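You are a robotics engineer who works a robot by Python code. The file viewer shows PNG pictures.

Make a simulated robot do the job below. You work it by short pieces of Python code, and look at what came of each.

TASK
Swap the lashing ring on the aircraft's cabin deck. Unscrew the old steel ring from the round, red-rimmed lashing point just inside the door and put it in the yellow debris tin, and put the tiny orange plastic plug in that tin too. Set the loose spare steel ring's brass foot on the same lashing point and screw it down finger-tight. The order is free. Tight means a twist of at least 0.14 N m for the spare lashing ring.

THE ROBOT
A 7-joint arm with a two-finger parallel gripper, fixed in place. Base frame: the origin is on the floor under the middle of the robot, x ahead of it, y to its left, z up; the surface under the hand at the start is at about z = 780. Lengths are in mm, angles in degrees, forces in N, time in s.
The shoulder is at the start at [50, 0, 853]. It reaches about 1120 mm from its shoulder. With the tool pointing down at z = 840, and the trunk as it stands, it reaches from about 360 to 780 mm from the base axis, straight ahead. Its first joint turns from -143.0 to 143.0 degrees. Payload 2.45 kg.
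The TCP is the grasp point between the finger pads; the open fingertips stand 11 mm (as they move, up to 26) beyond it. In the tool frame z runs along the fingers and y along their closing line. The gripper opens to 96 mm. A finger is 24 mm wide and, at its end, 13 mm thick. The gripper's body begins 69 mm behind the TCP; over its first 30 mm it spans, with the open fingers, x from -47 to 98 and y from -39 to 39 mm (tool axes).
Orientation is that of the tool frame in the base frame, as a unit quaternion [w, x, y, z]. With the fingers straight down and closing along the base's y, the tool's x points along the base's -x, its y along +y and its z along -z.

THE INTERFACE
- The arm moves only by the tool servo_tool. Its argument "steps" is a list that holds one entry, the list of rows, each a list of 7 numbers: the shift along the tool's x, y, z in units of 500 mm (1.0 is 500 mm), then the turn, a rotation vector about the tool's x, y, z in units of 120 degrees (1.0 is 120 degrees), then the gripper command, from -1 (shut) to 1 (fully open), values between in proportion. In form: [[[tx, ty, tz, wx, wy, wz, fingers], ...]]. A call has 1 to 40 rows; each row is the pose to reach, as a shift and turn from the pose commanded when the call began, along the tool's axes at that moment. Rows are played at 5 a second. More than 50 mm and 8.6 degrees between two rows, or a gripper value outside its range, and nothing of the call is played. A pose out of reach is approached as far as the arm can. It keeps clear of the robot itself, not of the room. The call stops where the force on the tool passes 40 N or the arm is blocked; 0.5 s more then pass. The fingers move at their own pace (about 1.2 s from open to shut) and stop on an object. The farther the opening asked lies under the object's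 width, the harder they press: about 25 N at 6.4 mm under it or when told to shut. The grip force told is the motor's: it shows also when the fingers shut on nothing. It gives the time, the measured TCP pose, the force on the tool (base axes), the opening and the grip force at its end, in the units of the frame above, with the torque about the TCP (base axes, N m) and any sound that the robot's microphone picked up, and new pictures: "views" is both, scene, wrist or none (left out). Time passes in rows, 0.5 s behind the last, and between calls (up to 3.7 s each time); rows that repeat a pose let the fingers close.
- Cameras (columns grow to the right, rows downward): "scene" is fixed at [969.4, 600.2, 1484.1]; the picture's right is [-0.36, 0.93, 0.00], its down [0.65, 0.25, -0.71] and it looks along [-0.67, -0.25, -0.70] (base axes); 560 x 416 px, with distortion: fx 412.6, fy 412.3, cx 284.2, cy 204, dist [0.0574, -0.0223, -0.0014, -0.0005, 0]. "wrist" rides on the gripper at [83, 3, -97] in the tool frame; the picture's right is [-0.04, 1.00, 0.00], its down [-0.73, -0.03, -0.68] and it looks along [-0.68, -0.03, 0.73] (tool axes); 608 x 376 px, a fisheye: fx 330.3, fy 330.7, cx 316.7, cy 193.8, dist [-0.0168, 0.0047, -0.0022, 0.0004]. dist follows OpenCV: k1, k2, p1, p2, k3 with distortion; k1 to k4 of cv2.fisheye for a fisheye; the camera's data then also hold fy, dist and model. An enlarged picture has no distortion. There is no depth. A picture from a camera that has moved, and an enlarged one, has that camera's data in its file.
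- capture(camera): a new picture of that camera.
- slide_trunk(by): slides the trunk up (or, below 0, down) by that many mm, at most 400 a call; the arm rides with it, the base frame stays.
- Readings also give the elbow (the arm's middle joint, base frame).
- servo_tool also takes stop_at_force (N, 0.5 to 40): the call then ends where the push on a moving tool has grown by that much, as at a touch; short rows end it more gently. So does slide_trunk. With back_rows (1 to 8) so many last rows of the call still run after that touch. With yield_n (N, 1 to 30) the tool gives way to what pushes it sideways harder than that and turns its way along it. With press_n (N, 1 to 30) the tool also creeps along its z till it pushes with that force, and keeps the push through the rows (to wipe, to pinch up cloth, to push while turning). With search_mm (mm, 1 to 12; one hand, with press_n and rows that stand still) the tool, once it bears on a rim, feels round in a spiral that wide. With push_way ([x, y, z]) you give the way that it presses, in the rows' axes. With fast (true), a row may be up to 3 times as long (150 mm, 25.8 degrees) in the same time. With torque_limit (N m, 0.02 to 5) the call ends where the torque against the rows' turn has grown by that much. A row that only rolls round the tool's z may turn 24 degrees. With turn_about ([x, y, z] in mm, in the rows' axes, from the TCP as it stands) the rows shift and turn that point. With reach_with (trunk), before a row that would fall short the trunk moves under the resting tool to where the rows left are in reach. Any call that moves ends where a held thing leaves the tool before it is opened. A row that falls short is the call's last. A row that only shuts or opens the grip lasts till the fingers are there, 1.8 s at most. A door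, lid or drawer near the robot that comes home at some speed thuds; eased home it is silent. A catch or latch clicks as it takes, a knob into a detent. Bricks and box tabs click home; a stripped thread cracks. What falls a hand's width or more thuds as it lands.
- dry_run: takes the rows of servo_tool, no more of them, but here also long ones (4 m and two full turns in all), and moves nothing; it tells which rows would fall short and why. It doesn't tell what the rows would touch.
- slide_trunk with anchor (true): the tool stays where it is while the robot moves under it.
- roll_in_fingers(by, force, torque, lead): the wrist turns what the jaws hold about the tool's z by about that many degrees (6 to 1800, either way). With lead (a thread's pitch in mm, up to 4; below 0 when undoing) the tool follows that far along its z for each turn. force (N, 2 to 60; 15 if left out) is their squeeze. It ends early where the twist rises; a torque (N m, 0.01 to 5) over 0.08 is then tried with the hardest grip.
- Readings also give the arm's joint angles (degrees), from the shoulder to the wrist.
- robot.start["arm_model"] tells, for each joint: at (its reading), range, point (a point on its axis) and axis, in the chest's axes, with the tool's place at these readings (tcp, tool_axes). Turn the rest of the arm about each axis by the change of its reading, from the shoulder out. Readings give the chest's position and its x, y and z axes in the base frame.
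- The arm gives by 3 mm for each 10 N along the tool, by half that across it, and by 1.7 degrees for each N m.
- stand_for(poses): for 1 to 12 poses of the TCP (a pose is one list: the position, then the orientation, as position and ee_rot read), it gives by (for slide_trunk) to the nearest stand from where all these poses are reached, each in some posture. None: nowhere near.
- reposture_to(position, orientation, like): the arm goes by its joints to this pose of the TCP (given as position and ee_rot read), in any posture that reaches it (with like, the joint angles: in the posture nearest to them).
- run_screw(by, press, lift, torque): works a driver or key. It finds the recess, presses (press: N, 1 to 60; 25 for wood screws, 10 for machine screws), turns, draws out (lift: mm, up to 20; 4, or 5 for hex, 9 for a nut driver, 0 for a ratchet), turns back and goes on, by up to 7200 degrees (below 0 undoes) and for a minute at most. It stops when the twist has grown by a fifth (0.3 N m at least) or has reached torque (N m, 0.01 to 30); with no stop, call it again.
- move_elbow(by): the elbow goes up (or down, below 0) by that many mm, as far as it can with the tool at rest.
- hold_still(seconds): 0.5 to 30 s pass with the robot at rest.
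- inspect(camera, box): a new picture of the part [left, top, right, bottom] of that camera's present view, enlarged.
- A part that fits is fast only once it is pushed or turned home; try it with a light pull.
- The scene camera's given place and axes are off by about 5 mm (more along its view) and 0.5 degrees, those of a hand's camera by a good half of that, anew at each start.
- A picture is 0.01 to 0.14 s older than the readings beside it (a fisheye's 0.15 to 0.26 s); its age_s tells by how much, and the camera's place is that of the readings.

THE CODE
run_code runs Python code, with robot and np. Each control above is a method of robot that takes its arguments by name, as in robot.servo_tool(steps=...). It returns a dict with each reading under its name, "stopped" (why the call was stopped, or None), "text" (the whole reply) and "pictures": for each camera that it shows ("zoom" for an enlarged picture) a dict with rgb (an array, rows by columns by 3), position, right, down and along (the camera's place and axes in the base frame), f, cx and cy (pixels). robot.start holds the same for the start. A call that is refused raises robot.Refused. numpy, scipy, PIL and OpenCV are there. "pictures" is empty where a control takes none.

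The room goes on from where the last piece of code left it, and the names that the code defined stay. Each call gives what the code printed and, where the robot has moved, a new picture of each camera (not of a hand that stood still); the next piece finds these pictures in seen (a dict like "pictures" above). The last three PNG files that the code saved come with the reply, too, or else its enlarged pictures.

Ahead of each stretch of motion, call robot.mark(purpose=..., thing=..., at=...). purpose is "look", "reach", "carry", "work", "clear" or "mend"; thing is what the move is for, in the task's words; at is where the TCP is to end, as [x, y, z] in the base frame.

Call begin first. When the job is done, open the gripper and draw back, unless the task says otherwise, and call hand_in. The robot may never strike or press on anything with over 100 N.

Request:
begin()

```text
The code runs in /workdir/runs/start0.
t: 0.0
position: [428.2, 288.1, 1038.4]
ee_rot: [0.0, 0.0, 1.0, 0.0]
ft_force: [-0.3, -0.2, 0.3]
ft_torque: [0.0, -0.03, 0.02]
gripper_width: 96.2
gripper_force: 0.1
joint angles: [-44.8, 5.9, 6.3, 20.3, -12.1, 26.9, 42.9]
elbow: [271.9, 140.6, 1372.7]
trunk travel left (down, up): [-513.0, 127.0]
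chest position: [0.4, 0.3, 939.2]
chest axes: [[1.0, 0.0004, 0.0], [-0.0004, 1.0, -0.0002], [0.0, 0.0002, 1.0]]
at 0 s; pictures: scene, wrist
```

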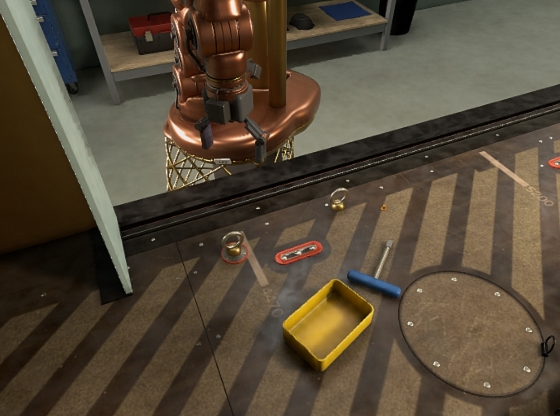

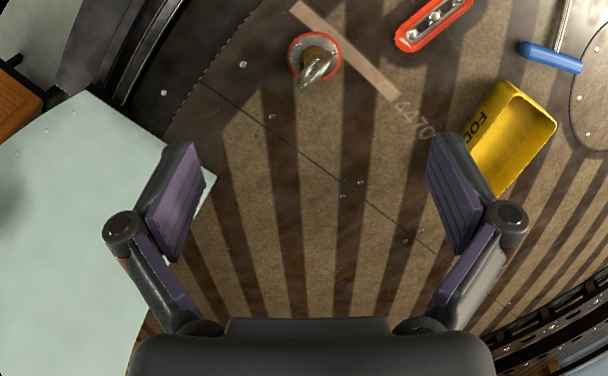

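```python
print(robot.start.keys())
for k,v in robot.start.items():
    if k!='pictures' and k!='text': print(k,v)
for c,p in robot.start['pictures'].items():
    print(c,{k:v for k,v in p.items() if k!='rgb'})
from PIL import Image
def save(p,name):
    Image.fromarray(p['rgb'].astype(np.uint8)).save(name)
Z={}
Z['old']=robot.inspect(camera='scene',box=[198,215,278,275])['pictures']['zoom']
Z['spare']=robot.inspect(camera='scene',box=[315,175,405,235])['pictures']['zoom']
Z['wold']=robot.inspect(camera='wrist',box=[265,20,365,100])['pictures']['zoom']
for k,p in Z.items():
    print(k,{a:b for a,b in p.items() if a!='rgb'},p['rgb'].shape)
    save(p,k+'.png')
```

```text
dict_keys(['stopped', 'text', 't', 'position', 'ee_rot', 'ft_force', 'ft_torque', 'gripper_width', 'gripper_force', 'joint angles', 'elbow', 'trunk travel left (down, up)', 'chest position', 'chest axes', 'pictures', 'arm_model'])
stopped None
t 0.0
position [428.2, 288.1, 1038.4]
ee_rot [0.0, 0.0, 1.0, 0.0]
ft_force [-0.3, -0.2, 0.3]
ft_torque [0.0, -0.03, 0.02]
gripper_width 96.2
gripper_force 0.1
joint angles [-44.8, 5.9, 6.3, 20.3, -12.1, 26.9, 42.9]
elbow [271.9, 140.6, 1372.7]
trunk travel left (down, up) [-513.0, 127.0]
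chest position [0.4, 0.3, 939.2]
chest axes [[1.0, 0.0004, 0.0], [-0.0004, 1.0, -0.0002], [0.0, 0.0002, 1.0]]
arm_model {'at': [-44.81, 5.92, 6.28, 20.32, -12.09, 26.93, 42.87], 'range': [[-141.0, 141.0], [-24.0, 37.0], [-36.0, 36.0], [-17.0, 37.0], [-164.0, 164.0], [-39.0, 39.0], [-172.0, 172.0]], 'point': [[50.0, -0.2, -84.9], [65.2, 14.9, 137.6], [100.7, 39.3, 270.0], [269.7, 139.2, 436.4], [320.1, 186.0, 425.3], [429.1, 287.4, 312.2], [429.1, 287.5, 252.2]], 'axis': [[0.0, 0.0002, -1.0], [-2.1142, 2.1284, 0.0004], [1.3514, 1.3425, -0.6094], [-2.5634, 2.9567, 0.829], [0.7232, 0.6719, -0.1599], [-2.0417, 2.1981, 0.0015], [-0.0001, 0.0006, -1.0]], 'slides': [False, False, False, False, False, False, False], 'tcp': [429.1, 287.5, 100.6], 'tool_axes': [[-1.0, -0.0003, 0.0001], [-0.0003, 1.0, 0.0006], [-0.0001, 0.0006, -1.0]]}
scene {'position': array([ 969.4,  600.2, 1484.1]), 'right': array([-0.3564,  0.9343,  0.    ]), 'down': array([ 0.6536,  0.2494, -0.7146]), 'along': array([-0.6676, -0.2547, -0.6996]), 'f': 412.6, 'cx': 284.2, 'cy': 204.0, 'fy': 412.3, 'dist': array([ 0.0574, -0.0223, -0.0014, -0.0005,  0.    ]), 'model': 'radial', 'age_s': 0.025}
wrist {'position': array([ 346.6,  291.7, 1136.7]), 'right': array([4.110e-02, 9.991e-01, 6.000e-04]), 'down': array([ 0.7334, -0.0306,  0.6791]), 'along': array([ 0.6786, -0.0274, -0.734 ]), 'f': 330.3, 'cx': 316.7, 'cy': 193.8, 'fy': 330.7, 'dist': array([-0.0168,  0.0047, -0.0022,  0.0004]), 'model': 'fisheye', 'age_s': 0.163}
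old {'position': array([ 969.4,  600.2, 1484.1]), 'right': array([-0.3564,  0.9343,  0.    ]), 'down': array([ 0.6536,  0.2494, -0.7146]), 'along': array([-0.6676, -0.2547, -0.6996]), 'f': 2845.3, 'cx': 597.7, 'cy': -75.7, 'age_s': 0.025} (414, 560, 3)
spare {'position': array([ 969.4,  600.2, 1484.1]), 'right': array([-0.3564,  0.9343,  0.    ]), 'down': array([ 0.6536,  0.2494, -0.7146]), 'along': array([-0.6676, -0.2547, -0.6996]), 'f': 2582.1, 'cx': -192.8, 'cy': 200.4, 'age_s': 0.025} (414, 560, 3)
wold {'position': array([ 346.6,  291.7, 1136.7]), 'right': array([4.110e-02, 9.991e-01, 6.000e-04]), 'down': array([ 0.7334, -0.0306,  0.6791]), 'along': array([ 0.6786, -0.0274, -0.734 ]), 'f': 1793.0, 'cx': 314.6, 'cy': 1093.3, 'age_s': 0.163} (608, 608, 3)
at 0 s; pictures: old.png, spare.png, wold.png
```

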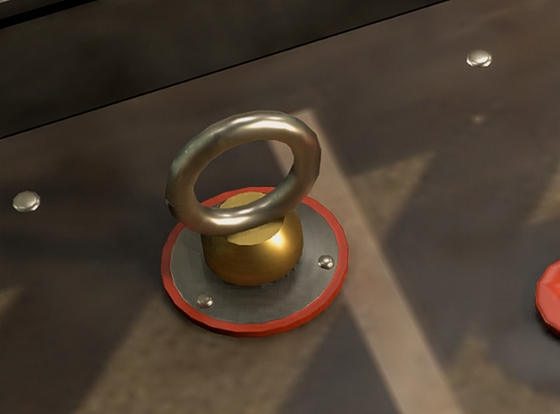

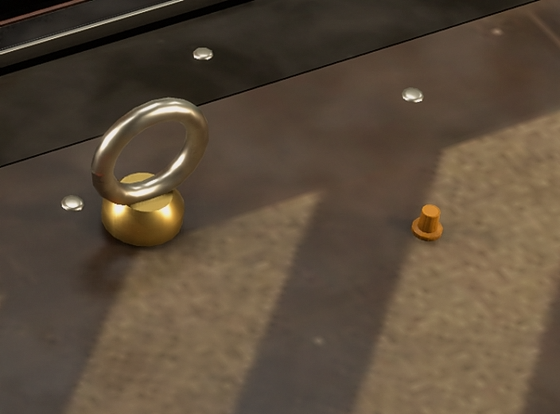

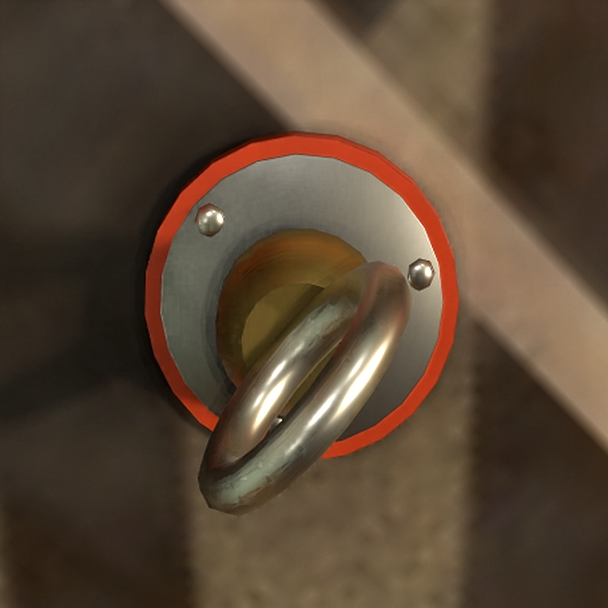

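```python
import cv2
from scipy.spatial.transform import Rotation as Rot
np.set_printoptions(precision=2,suppress=True)
def ray(p,u,v):
    m=p.get('model')
    if m is None or 'dist' not in p:
        x=(u-p['cx'])/p['f']; y=(v-p['cy'])/p.get('fy',p['f'])
    else:
        K=np.array([[p['f'],0,p['cx']],[0,p['fy'],p['cy']],[0,0,1.]])
        pt=np.array([[[u,v]]],float)
        if m=='fisheye': x,y=cv2.fisheye.undistortPoints(pt,K,np.array(p['dist'],float))[0,0]
        else: x,y=cv2.undistortPoints(pt,K,np.array(p['dist'],float))[0,0]
    d=x*np.array(p['right'])+y*np.array(p['down'])+np.array(p['along'])
    return np.array(p['position'],float),d/np.linalg.norm(d)
def onz(p,u,v,z):
    o,d=ray(p,u,v); return o+d*(z-o[2])/d[2]
def tri(*rs):
    A=np.zeros((3,3));b=np.zeros(3)
    for o,d in rs:
        M=np.eye(3)-np.outer(d,d);A+=M;b+=M@o
    X=np.linalg.solve(A,b)
    return X,[float(np.linalg.norm(np.cross(X-o,d))) for o,d in rs]
def proj(p,X):
    X=np.atleast_2d(X)-np.array(p['position'])
    c=np.stack([X@p['right'],X@p['down'],X@p['along']],1)
    m=p.get('model')
    if m is None or 'dist' not in p:
        return np.stack([p['cx']+p['f']*c[:,0]/c[:,2],p['cy']+p.get('fy',p['f'])*c[:,1]/c[:,2]],1)
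    K=np.array([[p['f'],0,p['cx']],[0,p['fy'],p['cy']],[0,0,1.]])
    if m=='fisheye':
        return cv2.fisheye.projectPoints(c[None],np.zeros(3),np.zeros(3),K,np.array(p['dist'],float))[0][0]
    return cv2.projectPoints(c,np.zeros(3),np.zeros(3),K,np.array(p['dist'],float))[0][:,0]
S0=robot.start['pictures']['scene'];W0=robot.start['pictures']['wrist']
# rivets on the plate
for a in [(205,301),(326,262)]:
  for b in [(210,219),(421,274),(279,423)]:
    print(a,b,tri(ray(Z['old'],*a),ray(Z['wold'],*b)))
print('centre',tri(ray(Z['old'],255,260),ray(Z['wold'],301,295)))
print('spare',onz(Z['spare'],143,222,780),'plug',onz(Z['spare'],427,230,780))
Z['tin']=robot.inspect(camera='scene',box=[265,230,425,380])['pictures']['zoom']
Z['wtin']=robot.inspect(camera='wrist',box=[430,20,608,220])['pictures']['zoom']
save(Z['tin'],'tin.png');save(Z['wtin'],'wtin.png')
Image.fromarray(S0['rgb']).resize((1400,1040),Image.LANCZOS).save('s0.png')
```

```text
(205, 301) (210, 219) (array([466.66, 266.61, 732.72]), [1.8796892195297927, 1.8796892195297963])
(205, 301) (421, 274) (array([478.66, 294.69, 759.6 ]), [15.245733960411652, 15.24573396041163])
(205, 301) (279, 423) (array([493.75, 282.14, 772.52]), [3.9152655327866652, 3.915265532786659])
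(326, 262) (210, 219) (array([454.35, 285.85, 751.55]), [20.819713564092797, 20.81971356409273])
(326, 262) (421, 274) (array([465.84, 311.2 , 771.9 ]), [3.806610148854142, 3.806610148854151])
(326, 262) (279, 423) (array([480.7 , 299.68, 788.67]), [21.806613258977475, 21.806613258977546])
centre (array([470.16, 287.72, 767.89]), [3.9189286065666256, 3.918928606566644])
spare [262.4  469.37 780.  ] plug [227.63 572.77 780.  ]
at 0 s; pictures: tin.png, wtin.png, s0.png
```

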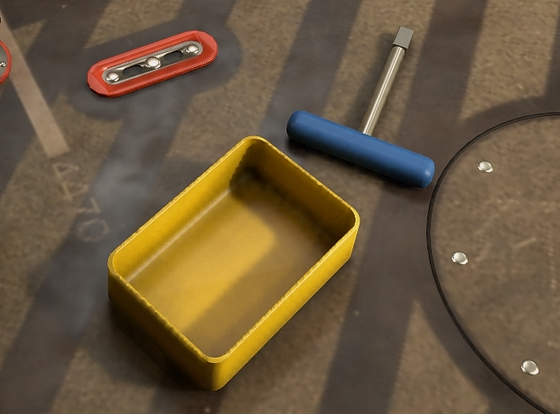

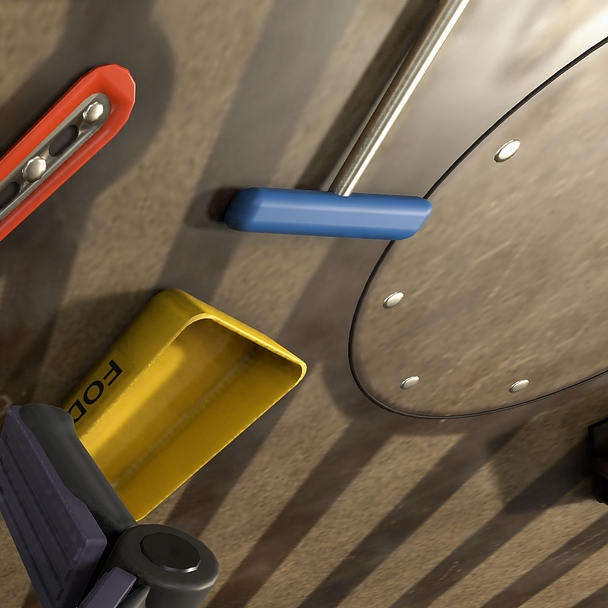

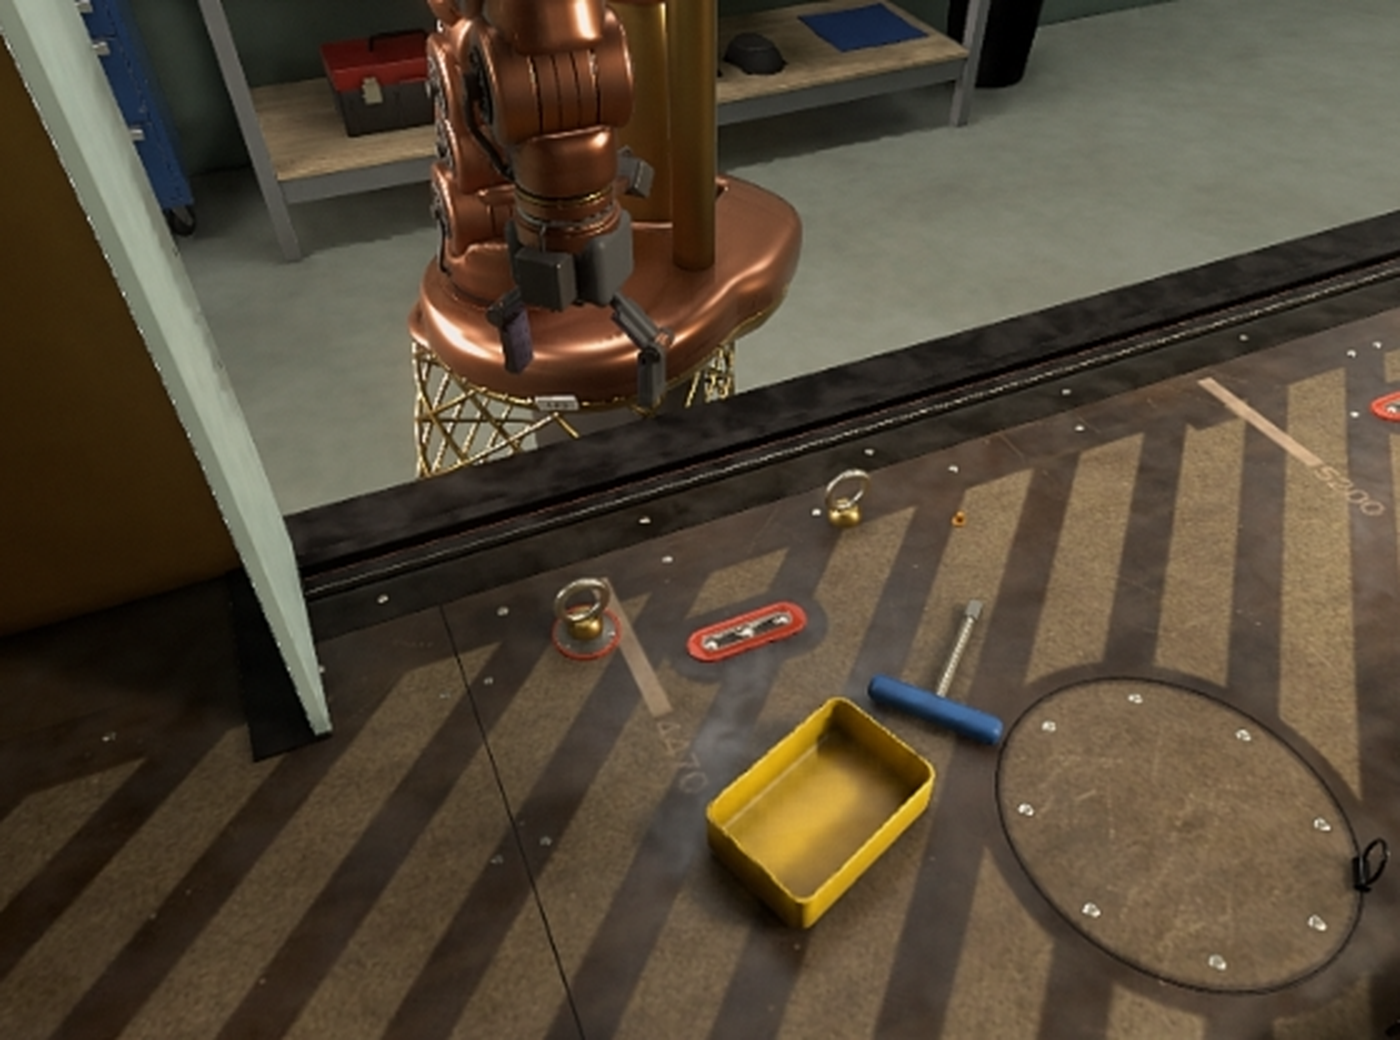

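```python
for n,(u,v) in dict(jamb1=(116,206),jamb2=(132,294),jamb3=(125,296)).items(): print(n,onz(S0,u,v,780))
for (u,v) in [(250,137),(358,213),(217,362),(109,262)]: print('tin rim',onz(Z['tin'],u,v,825))
print('tin bottom',onz(Z['tin'],217,391,780))
print(tri(ray(Z['tin'],250,137),ray(Z['wtin'],199,315)),tri(ray(Z['tin'],358,213),ray(Z['wtin'],305,368)))
Z['a']=robot.inspect(camera='scene',box=[135,200,275,360])['pictures']['zoom']
Z['wa']=robot.inspect(camera='wrist',box=[140,20,440,260])['pictures']['zoom']
save(Z['a'],'a.png');save(Z['wa'],'wa.png')
Image.fromarray(W0['rgb']).resize((1520,940),Image.LANCZOS).save('w0.png')
```

```text
jamb1 [448.36 -31.4  780.  ]
jamb2 [643.13 153.45 780.  ]
jamb3 [651.74 143.47 780.  ]
tin rim [499.89 523.28 825.  ]
tin rim [532.56 605.95 825.  ]
tin rim [661.82 549.38 825.  ]
tin rim [623.7  466.22 825.  ]
tin bottom [658.61 551.39 780.  ]
(array([492.31, 522.7 , 815.19]), [0.7621714090649728, 0.7621714090649533]) (array([528.49, 605.47, 817.92]), [0.7535630352204353, 0.7535630352204112])
at 0 s; pictures: a.png, wa.png, w0.png
```

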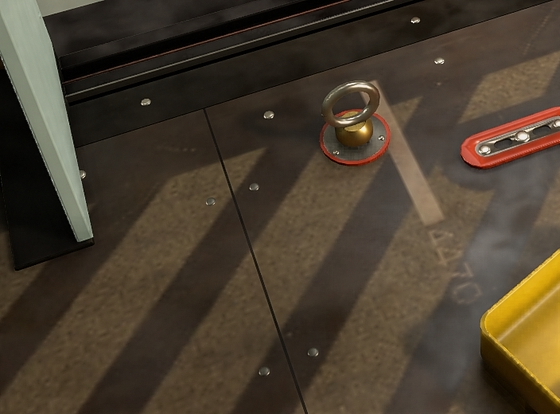

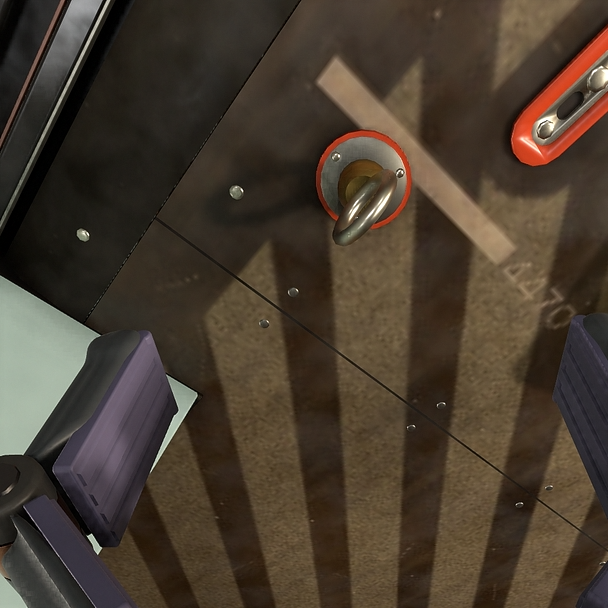

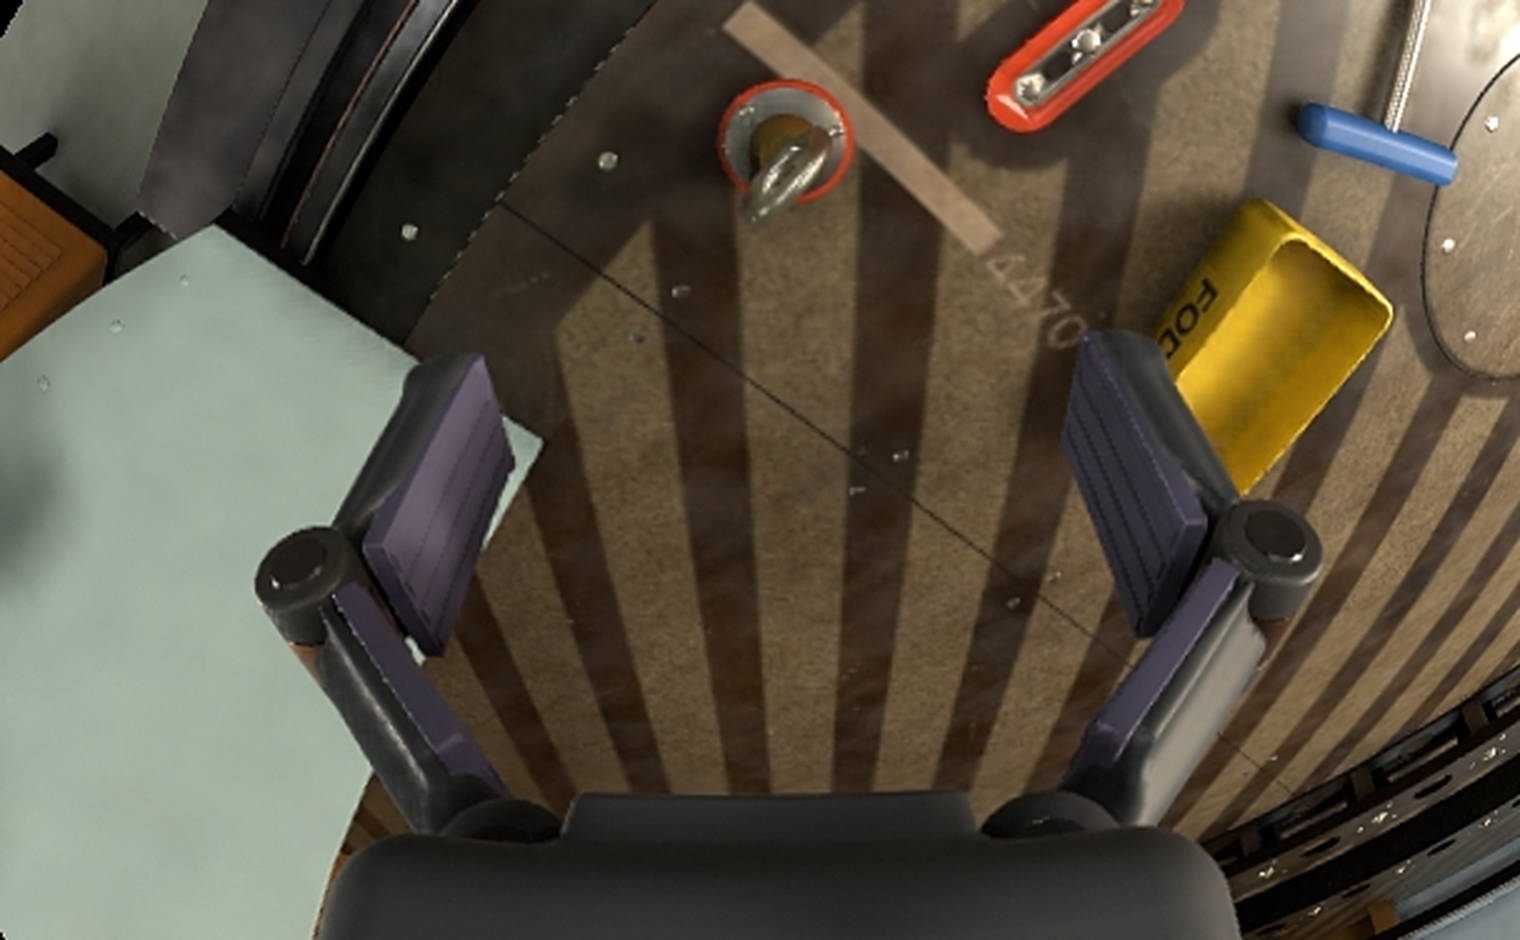

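```python
from scipy.optimize import least_squares
pairs=[(('a',145.5,102),('wa',83,235),1),(('a',268.5,115),('wa',236.5,192),1),(('a',254,187),('wa',293,292),1),(('a',210,202),('wa',264,323.5),1),
(('a',313,352),('wa',441,405),1),(('a',264.5,371.5),('wa',411,427.5),1),
(('tin',485,166),('wtin',507.5,150),1),(('tin',459,258),('wtin',393,299.5),1),(('tin',529,367),('wtin',410,382),1),
(('old',326,262),('wold',421,274),0),(('old',205,301),('wold',279,423),0),(('tin',153,62),('wtin',35,168),0),(('tin',192,48),('wtin',94,111),0)]
for a,b,fl in pairs:
    print(a,tri(ray(Z[a[0]],*a[1:]),ray(Z[b[0]],*b[1:])), onz(Z[a[0]],*a[1:],781)-onz(Z[b[0]],*b[1:],781))
def corr(p,d):
    # d: 3 shift (camera axes), 3 rot (deg, camera axes)
    R=np.stack([p['right'],p['down'],p['along']],1)
    q=dict(p);q['position']=np.array(p['position'])+R@d[:3]
    R2=R@Rot.from_rotvec(np.radians(d[3:6])).as_matrix()
    q['right'],q['down'],q['along']=R2.T
    return q
def res(x):
    ds,dw,zf=x[:6],x[6:12],x[12];P=x[13:].reshape(-1,3);r=[]
    for (a,b,fl),X in zip(pairs,P):
        for o,d in((a,ds),(b,dw)):
            p=corr(Z[o[0]],d);dep=(X-p['position'])@p['along']
            r+=list((proj(p,X)[0]-o[1:])*dep/p['f']/0.5)
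        if fl:r.append((X[2]-zf)/0.3)
    r+=list(ds/[4,4,7,.4,.4,.4])+list(dw/[2,2,3,.25,.25,.25])+[(zf-781)/5]
    return np.array(r)
x0=np.r_[np.zeros(12),781,np.concatenate([onz(Z[b[0]],*b[1:],781) for a,b,fl in pairs])]
s=least_squares(res,x0);print(s.cost,s.x[:13]);print(s.x[13:].reshape(-1,3))
DS,DW=s.x[:6],s.x[6:12]
print('centre',tri(ray(corr(Z['old'],DS),255,260),ray(corr(Z['wold'],DW),301,295)))
```

```text
('a', 145.5, 102) (array([498.61,  95.17, 768.85]), [6.798280755562541, 6.798280755562526]) [12.41 17.63  0.  ]
('a', 268.5, 115) (array([474.47, 205.17, 768.05]), [5.343915928089538, 5.343915928089602]) [11.35 14.91  0.  ]
('a', 254, 187) (array([547.78, 232.86, 770.31]), [5.33555439786324, 5.33555439786322]) [ 9.49 14.42  0.  ]
('a', 210, 202) (array([573.49, 207.12, 771.07]), [5.598031218576763, 5.598031218576841]) [ 9.07 14.66  0.  ]
('a', 313, 352) (array([662.12, 347.3 , 773.21]), [4.330036258075333, 4.330036258075482]) [ 6.86 11.97  0.  ]
('a', 264.5, 371.5) (array([687.56, 321.73, 773.51]), [4.8129438993230576, 4.812943899323028]) [ 6.45 12.63  0.  ]
('tin', 485, 166) (array([422.96, 685.97, 770.33]), [1.2604647879325224, 1.2604647879325048]) [12.23  7.94  0.  ]
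('tin', 459, 258) (array([506.6 , 679.18, 771.47]), [0.6639916577641473, 0.6639916577641408]) [11.19  7.84  0.  ]
('tin', 529, 367) (array([569.43, 732.47, 773.09]), [0.57218310948029, 0.5721831094803874]) [9.94 7.   0.  ]
('old', 326, 262) (array([465.84, 311.2 , 771.9 ]), [3.806610148854142, 3.806610148854151]) [ 6.62 11.14 -0.  ]
('old', 205, 301) (array([493.75, 282.14, 772.52]), [3.9152655327866652, 3.915265532786659]) [ 6.61 10.98  0.  ]
('tin', 153, 62) (array([419.63, 423.83, 769.79]), [1.3840463496910584, 1.3840463496912025]) [9.31 9.09 0.  ]
('tin', 192, 48) (array([394.3 , 448.86, 769.54]), [0.7111068812190567, 0.7111068812190263]) [9.83 8.48 0.  ]
5.3409520055419755 [ -2.85  -4.64  -3.52   0.44  -0.12  -0.04   0.89  -0.35   1.77   0.19
   0.16   0.04 779.67]
[[495.79  96.62 779.51]
 [471.35 205.23 779.74]
 [543.22 231.89 779.73]
 [568.85 206.36 779.71]
 [655.92 344.48 779.72]
 [681.42 319.24 779.68]
 [419.5  678.54 779.67]
 [501.77 672.4  779.61]
 [563.92 726.14 779.63]
 [462.32 309.18 784.71]
 [489.74 280.64 784.24]
 [416.92 419.15 783.31]
 [392.28 443.57 783.47]]
centre (array([466.71, 286.25, 780.58]), [0.15058011858367623, 0.15058011858358417])
at 0 s; pictures: none, as the robot has not moved
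```

```python
th=np.linspace(0,2*np.pi,720,endpoint=False)
def circ(c,R,yaw):
    e=np.array([np.cos(np.radians(yaw)),np.sin(np.radians(yaw)),0])
    return np.array(c)+R*(np.outer(np.cos(th),e)+np.outer(np.sin(th),[0,0,1]))
def hcirc(c,R): return np.array(c)+R*np.stack([np.cos(th),np.sin(th),0*th],1)
def rdist(p,uv,C):
    o,d=ray(p,*uv);return np.linalg.norm(np.cross(C-o,d),axis=1).min()
def torus_overlay(p,c,R,r,yaw,name,extra=(),k=2):
    im=cv2.resize(p['rgb'].astype(np.uint8),None,fx=k,fy=k,interpolation=cv2.INTER_CUBIC)
    m=np.zeros(im.shape[:2],np.uint8);C=circ(c,R,yaw)[::4]
    for X in C:
        d=X-p['position'];d/=np.linalg.norm(d);a=np.cross(d,[1,0.3,0]);a/=np.linalg.norm(a);b=np.cross(d,a)
        pts=proj(p,X+r*(np.outer(np.cos(th[::20]),a)+np.outer(np.sin(th[::20]),b)))
        cv2.fillConvexPoly(m,np.round(((pts+.5)*k-.5)*16).astype(np.int32),255,shift=4)
    cs,_=cv2.findContours(m,cv2.RETR_LIST,cv2.CHAIN_APPROX_NONE);cv2.drawContours(im,cs,-1,(0,255,0),1)
    for E in extra:
        cv2.polylines(im,[np.round(((proj(p,E)+.5)*k-.5)*16).astype(np.int32)],True,(0,255,255),1,shift=4)
    Image.fromarray(im).save(name)
so=[(167,195),(175,160),(205,128),(250,112),(290,117),(318,142),(321,165),(305,198),(270,222),(225,235),(190,229),(194,185),(215,155),(255,140),(285,146),(294,165),(275,190),(235,207),(205,205)]
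wo=[(199,485),(210,509),(235,514),(290,483),(350,420),(395,350),(410,300),(400,270),(372,262),(300,315),(245,380),(213,432)]
po,pw=corr(Z['old'],DS),corr(Z['wold'],DW)
def r2(x):
    C=circ(x[:3],x[3],x[5]);return [rdist(po,u,C)-x[4] for u in so]+[rdist(pw,u,C)-x[4] for u in wo]
s=least_squares(r2,[467,286,825,20,4.5,-40],diff_step=1e-4);print(s.x,s.cost)
T=s.x
ex=[hcirc([T[0],T[1],783],30),hcirc([T[0],T[1],803],9.5),hcirc([T[0],T[1],789],15)]
torus_overlay(po,T[:3],T[3],T[4],T[5],'o1.png',ex);torus_overlay(pw,T[:3],T[3],T[4],T[5],'o2.png',ex)
ps=corr(Z['spare'],DS)
ss=[(92,170),(100,143),(125,114),(165,98),(190,101),(207,122),(206,148),(185,178),(150,198),(120,203),(99,192),(115,168),(125,140),(160,123),(182,126),(185,143),(165,168),(135,183)]
def r3(x):
    C=circ(x[:3],T[3],x[3]);return [rdist(ps,u,C)-T[4] for u in ss]+[(x[2]-(T[2]-3))/2]
s=least_squares(r3,[262,469,822,-30],diff_step=1e-4);print(s.x,s.cost);SP=s.x
torus_overlay(ps,SP[:3],T[3],T[4],SP[3],'o3.png',[hcirc([SP[0],SP[1],780],14),hcirc([SP[0],SP[1],800],9.5)])
print(onz(ps,427,231,780))
```

```text
[467.85 286.69 823.65  20.71   4.18 -45.71] 1.6767277600307822
[249.79 460.29 820.36 -44.96] 2.3987827290389534
[211.94 565.49 780.  ]
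at 0 s; pictures: o1.png, o2.png, o3.png
```

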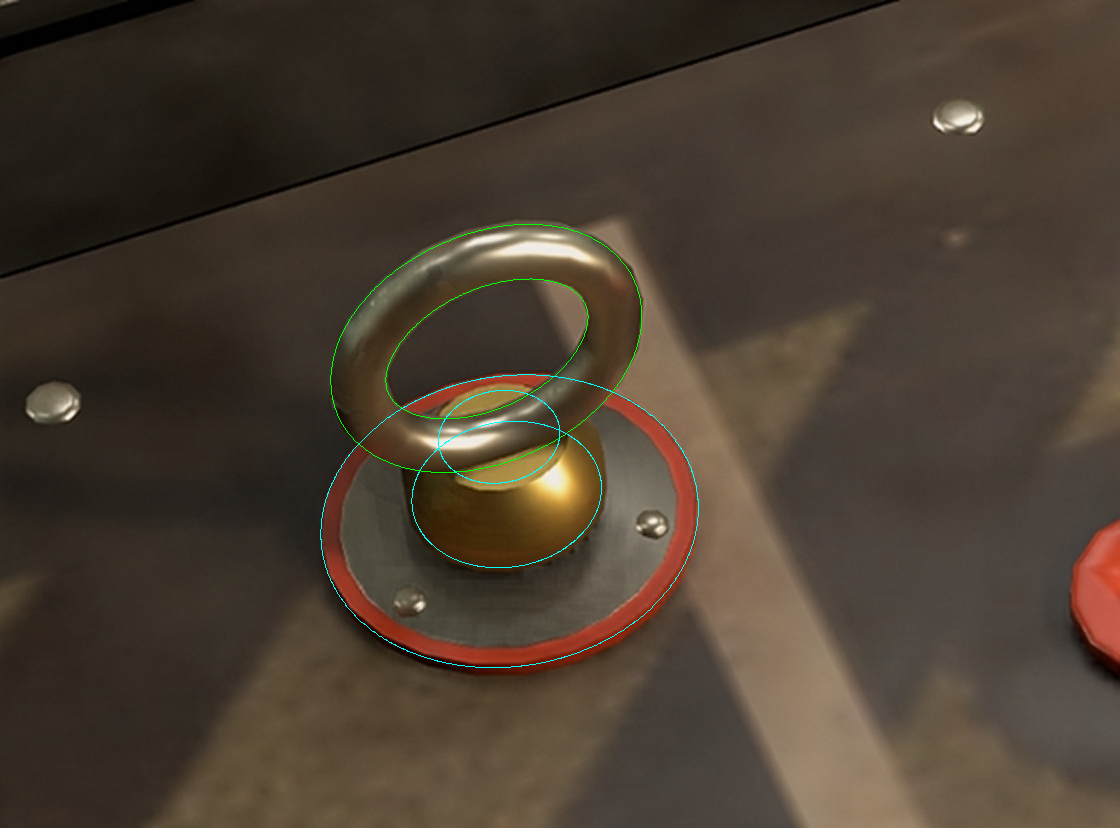

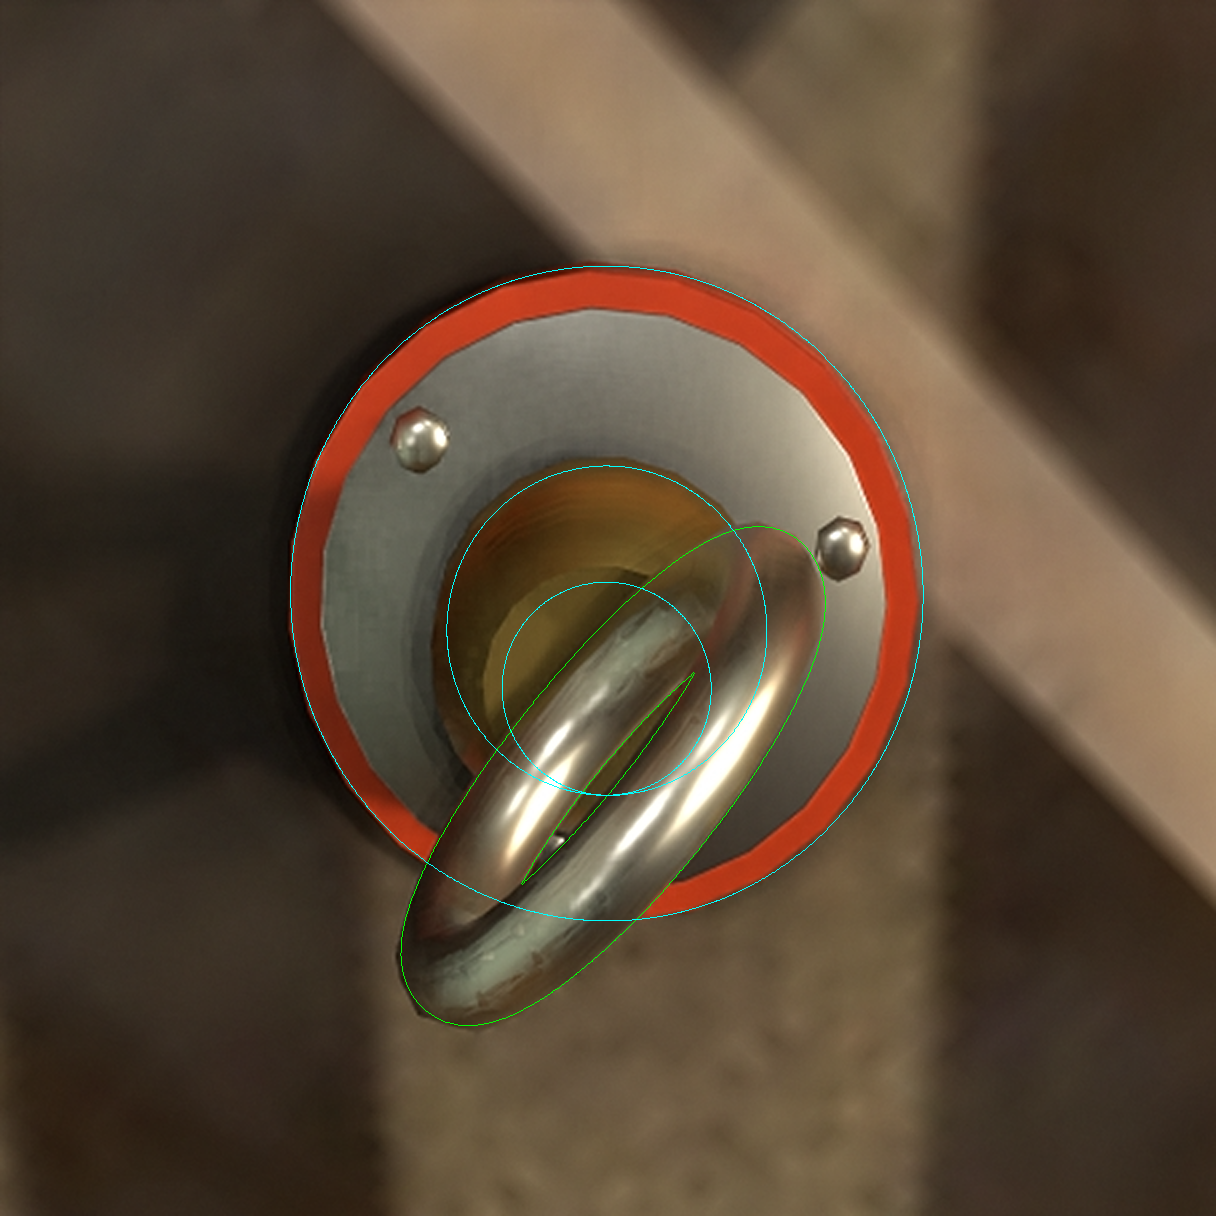

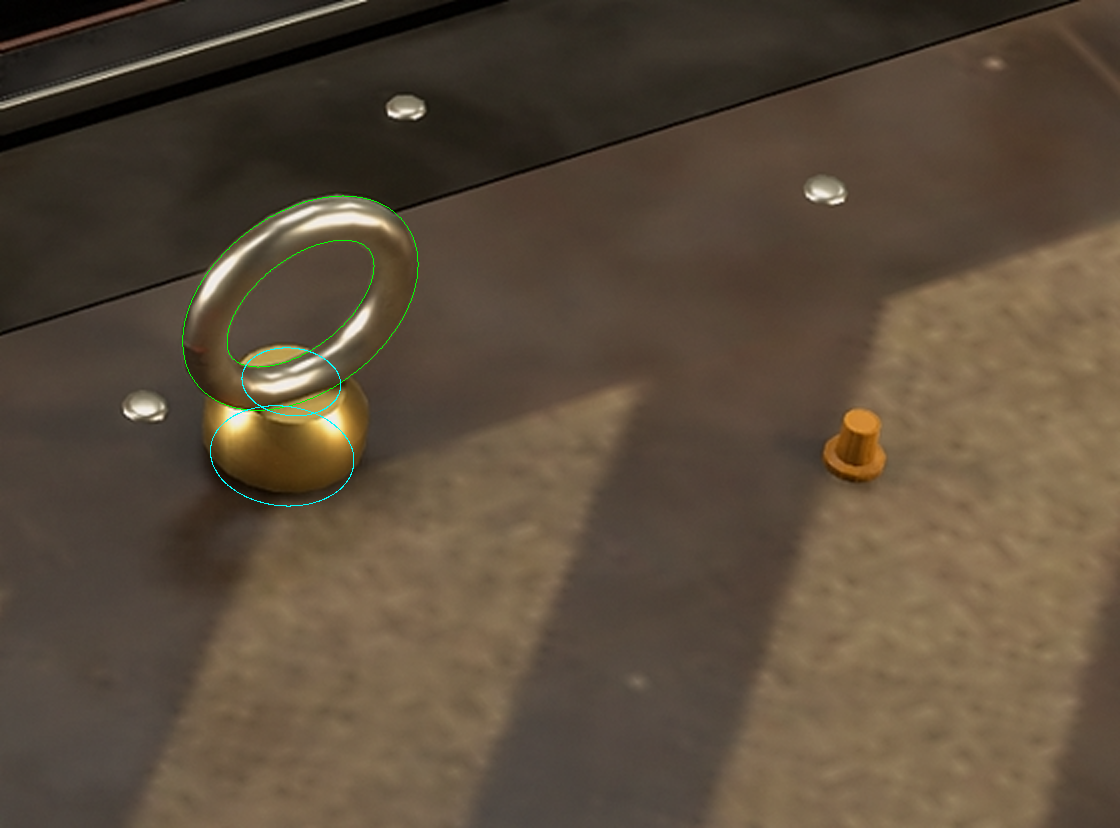

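```python
def Rq(q): return Rot.from_quat([q[1],q[2],q[3],q[0]])
def qR(R):
    x,y,z,w=R.as_quat();return [w,x,y,z]
R0=Rq([0,0,1,0])
def Ry(psi): return Rot.from_euler('z',psi,degrees=True)*R0
def totool(r,X): return Rq(r['ee_rot']).inv().apply(np.array(X)-r['position'])
for (u,v),y in [((480,355),-48),((515,465),-48),((385,545),-48),((443,655),-48),((1085,338),48),((1062,445),48),((1187,528),48),((1140,637),48)]:
    o,d=ray(W0,(u+.5)/2.5-.5,(v+.5)/2.5-.5);o=totool(robot.start,o);d=R0.inv().apply(d)
    print(o+d*(y-o[1])/d[1])
# commanded pose bookkeeping
CMD=dict(p=np.array(robot.start['position'],float),R=R0,psi=0.,w=96.)
def g(w): return float(np.clip(w/48-1,-1,1))
def mkrows(way):
    rows=[]
    for p,psi,w in way:
        R=Ry(psi) if np.isscalar(psi) else psi
        t=CMD['R'].inv().apply(np.array(p)-CMD['p'])/500
        if np.isscalar(psi):
            base=(CMD['R'].inv()*Ry(CMD['psi']))
            rv=np.array([0,0,-(psi-CMD['psi'])])/120
            if base.magnitude()>1e-6: rv=np.degrees((CMD['R'].inv()*R).as_rotvec())/120
        else: rv=np.degrees((CMD['R'].inv()*R).as_rotvec())/120
        rows.append([*map(float,t),*map(float,rv),g(w)])
    return rows
way=[([467,286.3,900],-45.7,50),([467,286.3,838],-45.7,50)]+[([467,286.3,838],-45.7+a,50) for a in (60,120,180,240)]
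print(robot.dry_run(steps=[mkrows(way)])['text'])
for P,psi in [([467,286,838],-45),([575,530,850],0),([575,530,815],0),([212,565,805],0),([250,460,835],-45)]:
    print(P,robot.stand_for(poses=[P+qR(Ry(psi))])['text'])
```

```text
[ 16.03 -48.     4.83]
[ -6.89 -48.     4.73]
[ 17.01 -48.   -36.79]
[ -4.52 -48.   -37.31]
[11.73 48.   10.06]
[-11.3   48.    10.58]
[ 14.55  48.   -35.4 ]
[ -7.28  48.   -35.13]
every row is in reach
[467, 286, 838] by: 0.0
[575, 530, 850] by: 100.0
[575, 530, 815] by: 100.0
[212, 565, 805] by: 0.0
[250, 460, 835] by: 0.0
at 0 s; pictures: scene, wrist
```

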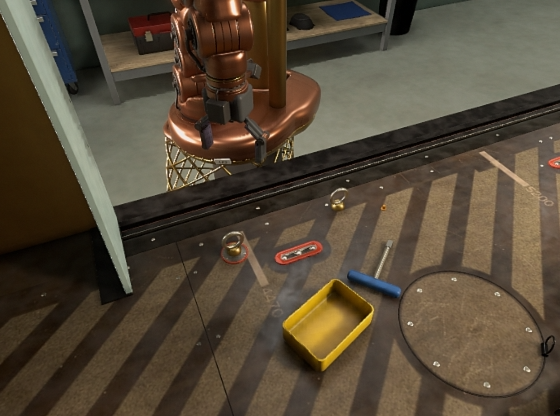

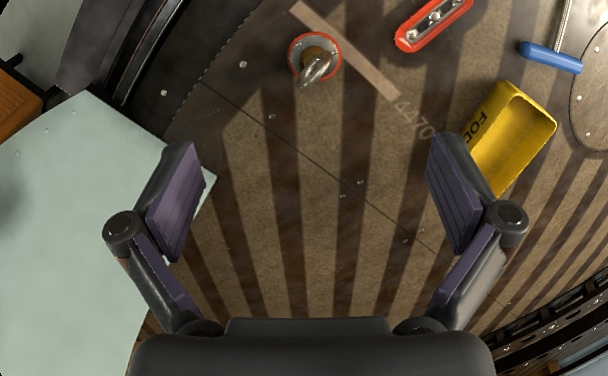

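```python
pt=corr(Z['tin'],DS)
TIN=np.array([onz(pt,u,v,825) for (u,v) in [(250,137),(358,213),(217,362),(109,262)]]);print(TIN,TIN.mean(0),onz(pt,217,391,780))
print(tri(ray(pt,250,137),ray(corr(Z['wtin'],DW),199,315)),tri(ray(pt,358,213),ray(corr(Z['wtin'],DW),305,368)))
for P in [[540,535,850],[540,535,835],[540,535,810],[555,535,835],[555,535,810],[525,545,810],[540,535,900],[560,515,835]]:
    print(P,robot.stand_for(poses=[P+qR(Ry(20))])['text'])
print(robot.stand_for(poses=[P+qR(Ry(psi)) for P,psi in [([467,286,838],-45),([575,530,850],0),([575,530,815],0),([212,565,805],0),([250,460,835],-45),([250,460,900],-45),([467,286,900],-45)]])['text'])
print(robot.dry_run(steps=[mkrows([([467,286.3,900],-45.7,50),([540,535,900],30,50),([540,535,835],30,50),([540,535,810],30,50),([570,532,835],30,50)])])['text'])
```

```text
[[489.08 515.93 825.  ]
 [522.41 599.83 825.  ]
 [653.85 542.8  825.  ]
 [615.12 458.43 825.  ]] [570.12 529.25 825.  ] [650.52 544.71 780.  ]
(array([487.49, 516.71, 824.12]), [1.2190143764802583, 1.219014376480346]) (array([523.17, 599.22, 825.08]), [0.8412124720417193, 0.8412124720414729])
[540, 535, 850] by: 100.0
[540, 535, 835] by: 100.0
[540, 535, 810] by: 100.0
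[555, 535, 835] by: 100.0
[555, 535, 810] by: 100.0
[525, 545, 810] by: 100.0
[540, 535, 900] by: 100.0
[560, 515, 835] by: 100.0
by: 100.0
would fall short: row 5 (row 5: the arm can't take that pose from this posture; short by 8.0 mm and 0.0 degrees; the last pose is in reach with the trunk moved by 50.0 mm; with reach_with the robot looks for a place from which the rows are in reach)
at 0 s; pictures: scene, wrist
```

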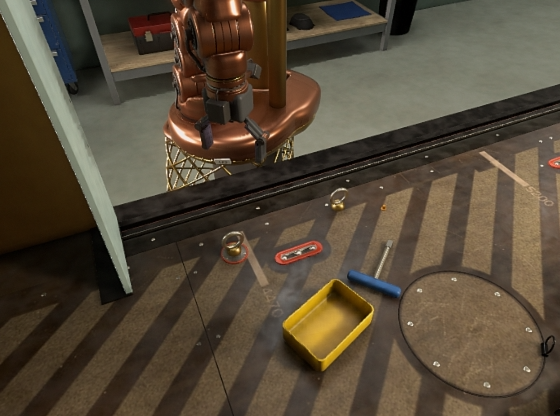

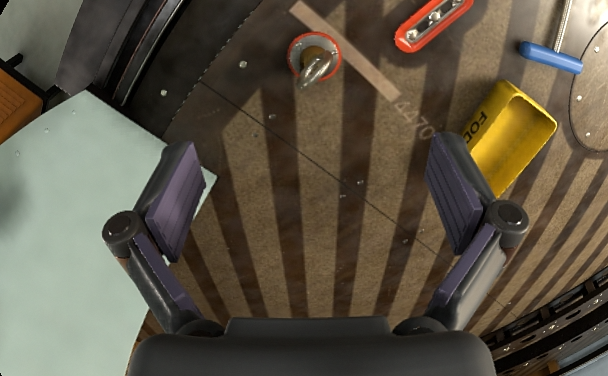

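```python
LOG=[]
def yaw_of(r,near):
    y=Rq(r['ee_rot']).apply([0,1,0]);a=np.degrees(np.arctan2(y[1],y[0]))-90
    return a+360*np.round((near-a)/360)
def show(r):
    R=Rq(r['ee_rot'])
    print('t',r['t'],'pos',r['position'],'psi %.1f'%yaw_of(r,CMD['psi']),'z-axis',np.round(R.apply([0,0,1])*57.3,2)[:2],'F',r['ft_force'],'T',r['ft_torque'],'w',r['gripper_width'],r['gripper_force'],'q',r['joint angles'],'stop',r['stopped'])
def play(way,**kw):
    r=robot.servo_tool(steps=[mkrows(way)],**kw);LOG.append(r)
    p,psi,w=way[-1]
    CMD.update(p=np.array(p,float),psi=psi,R=Ry(psi),w=w)
    if r['stopped'] or 'press_n' in kw or 'yield_n' in kw:
        CMD.update(p=np.array(r['position'],float),R=Rq(r['ee_rot']));CMD['psi']=yaw_of(r,psi)
        print(r['text'])
    show(r);return r
def ease(n,a=0.25):
    t=np.linspace(0,1,2001);v=np.minimum(1,np.minimum(t,1-t)/a+0.05);s=np.cumsum(v);s=(s-s[0])/(s[-1]-s[0])
    return np.interp(np.arange(1,n+1)/n,t,s)
def seg(p1,psi1,w1,n,start=None):
    p0,psi0,w0=start or (CMD['p'],CMD['psi'],CMD['w'])
    return [(np.array(p0)+(np.array(p1)-p0)*s,psi0+(psi1-psi0)*s,w0+(w1-w0)*s) for s in ease(n)]
robot.mark(purpose='reach',thing='old steel ring',at=[467,286.3,838])
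r=play(seg([467,286.3,882],-45.7,44,8))
W1=robot.capture(camera='wrist')['pictures']['wrist']
print(proj(W1,[[467,286.3,823]]))
Z['w1']=robot.inspect(camera='wrist',box=[230,30,410,210])['pictures']['zoom']
ex=[hcirc([T[0],T[1],783],30)]
torus_overlay(corr(Z['w1'],DW),T[:3],T[3],T[4],T[5],'o1.png',ex)
```

```text
t 2.1 pos [467.6, 284.3, 884.1] psi -45.7 z-axis [-0.26 -0.02] F [0.6, 0.6, 0.0] T [0.03, -0.02, 0.0] w 44.2 0.2 q [-34.3, 10.2, 0.1, 23.7, -0.1, 18.3, 80.0] stop None
[[317.55 106.42]]
at 2 s; pictures: scene, wrist, o1.png
```

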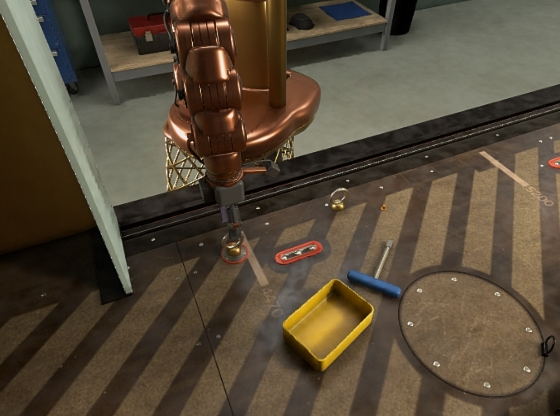

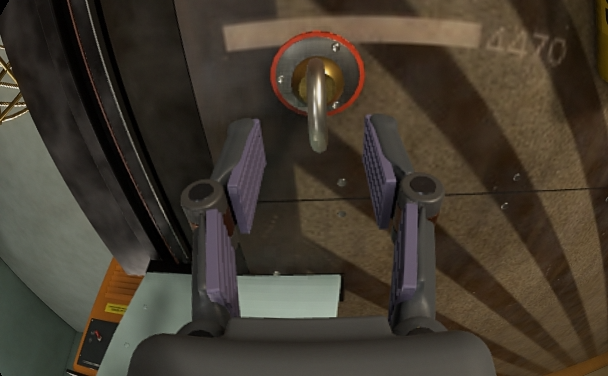

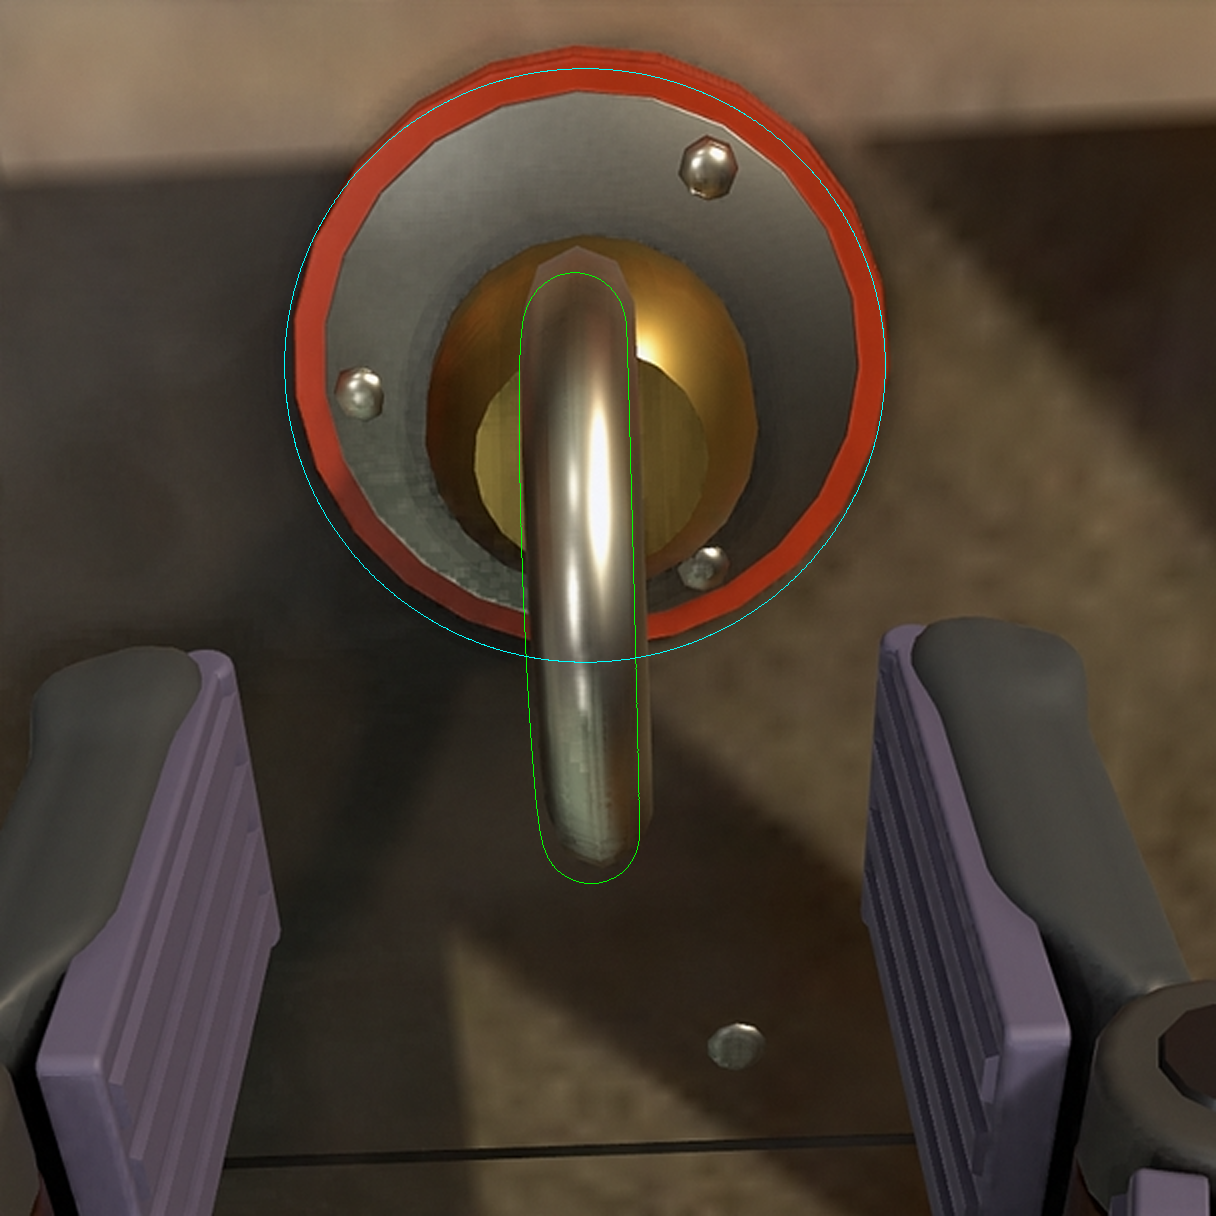

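```python
c=robot.capture(camera='wrist');print(c.keys());print(c['text'])
print({k:v for k,v in W1.items() if k!='rgb'}, totool(LOG[-1],W1['position']))
Z['pads']=robot.inspect(camera='wrist',box=[215,100,415,250])['pictures']['zoom']
Z['s1']=robot.inspect(camera='scene',box=[190,190,280,270])['pictures']['zoom']
def big(p,name,k=2):
    Image.fromarray(cv2.resize(p['rgb'].astype(np.uint8),None,fx=k,fy=k,interpolation=cv2.INTER_CUBIC)).save(name)
big(Z['pads'],'o1.png');big(Z['s1'],'o2.png')
```

```text
dict_keys(['stopped', 'text', 'taken', 'pictures'])
taken
{'position': array([412.7, 346.9, 979.5]), 'right': array([ 0.74,  0.67, -0.  ]), 'down': array([ 0.49, -0.54,  0.68]), 'along': array([ 0.45, -0.51, -0.74]), 'f': 330.3, 'cx': 316.7, 'cy': 193.8, 'fy': 330.7, 'dist': array([-0.02,  0.  , -0.  ,  0.  ]), 'model': 'fisheye', 'age_s': 0.18} [ 83.42   4.12 -95.17]
at 2 s; pictures: o1.png, o2.png
```

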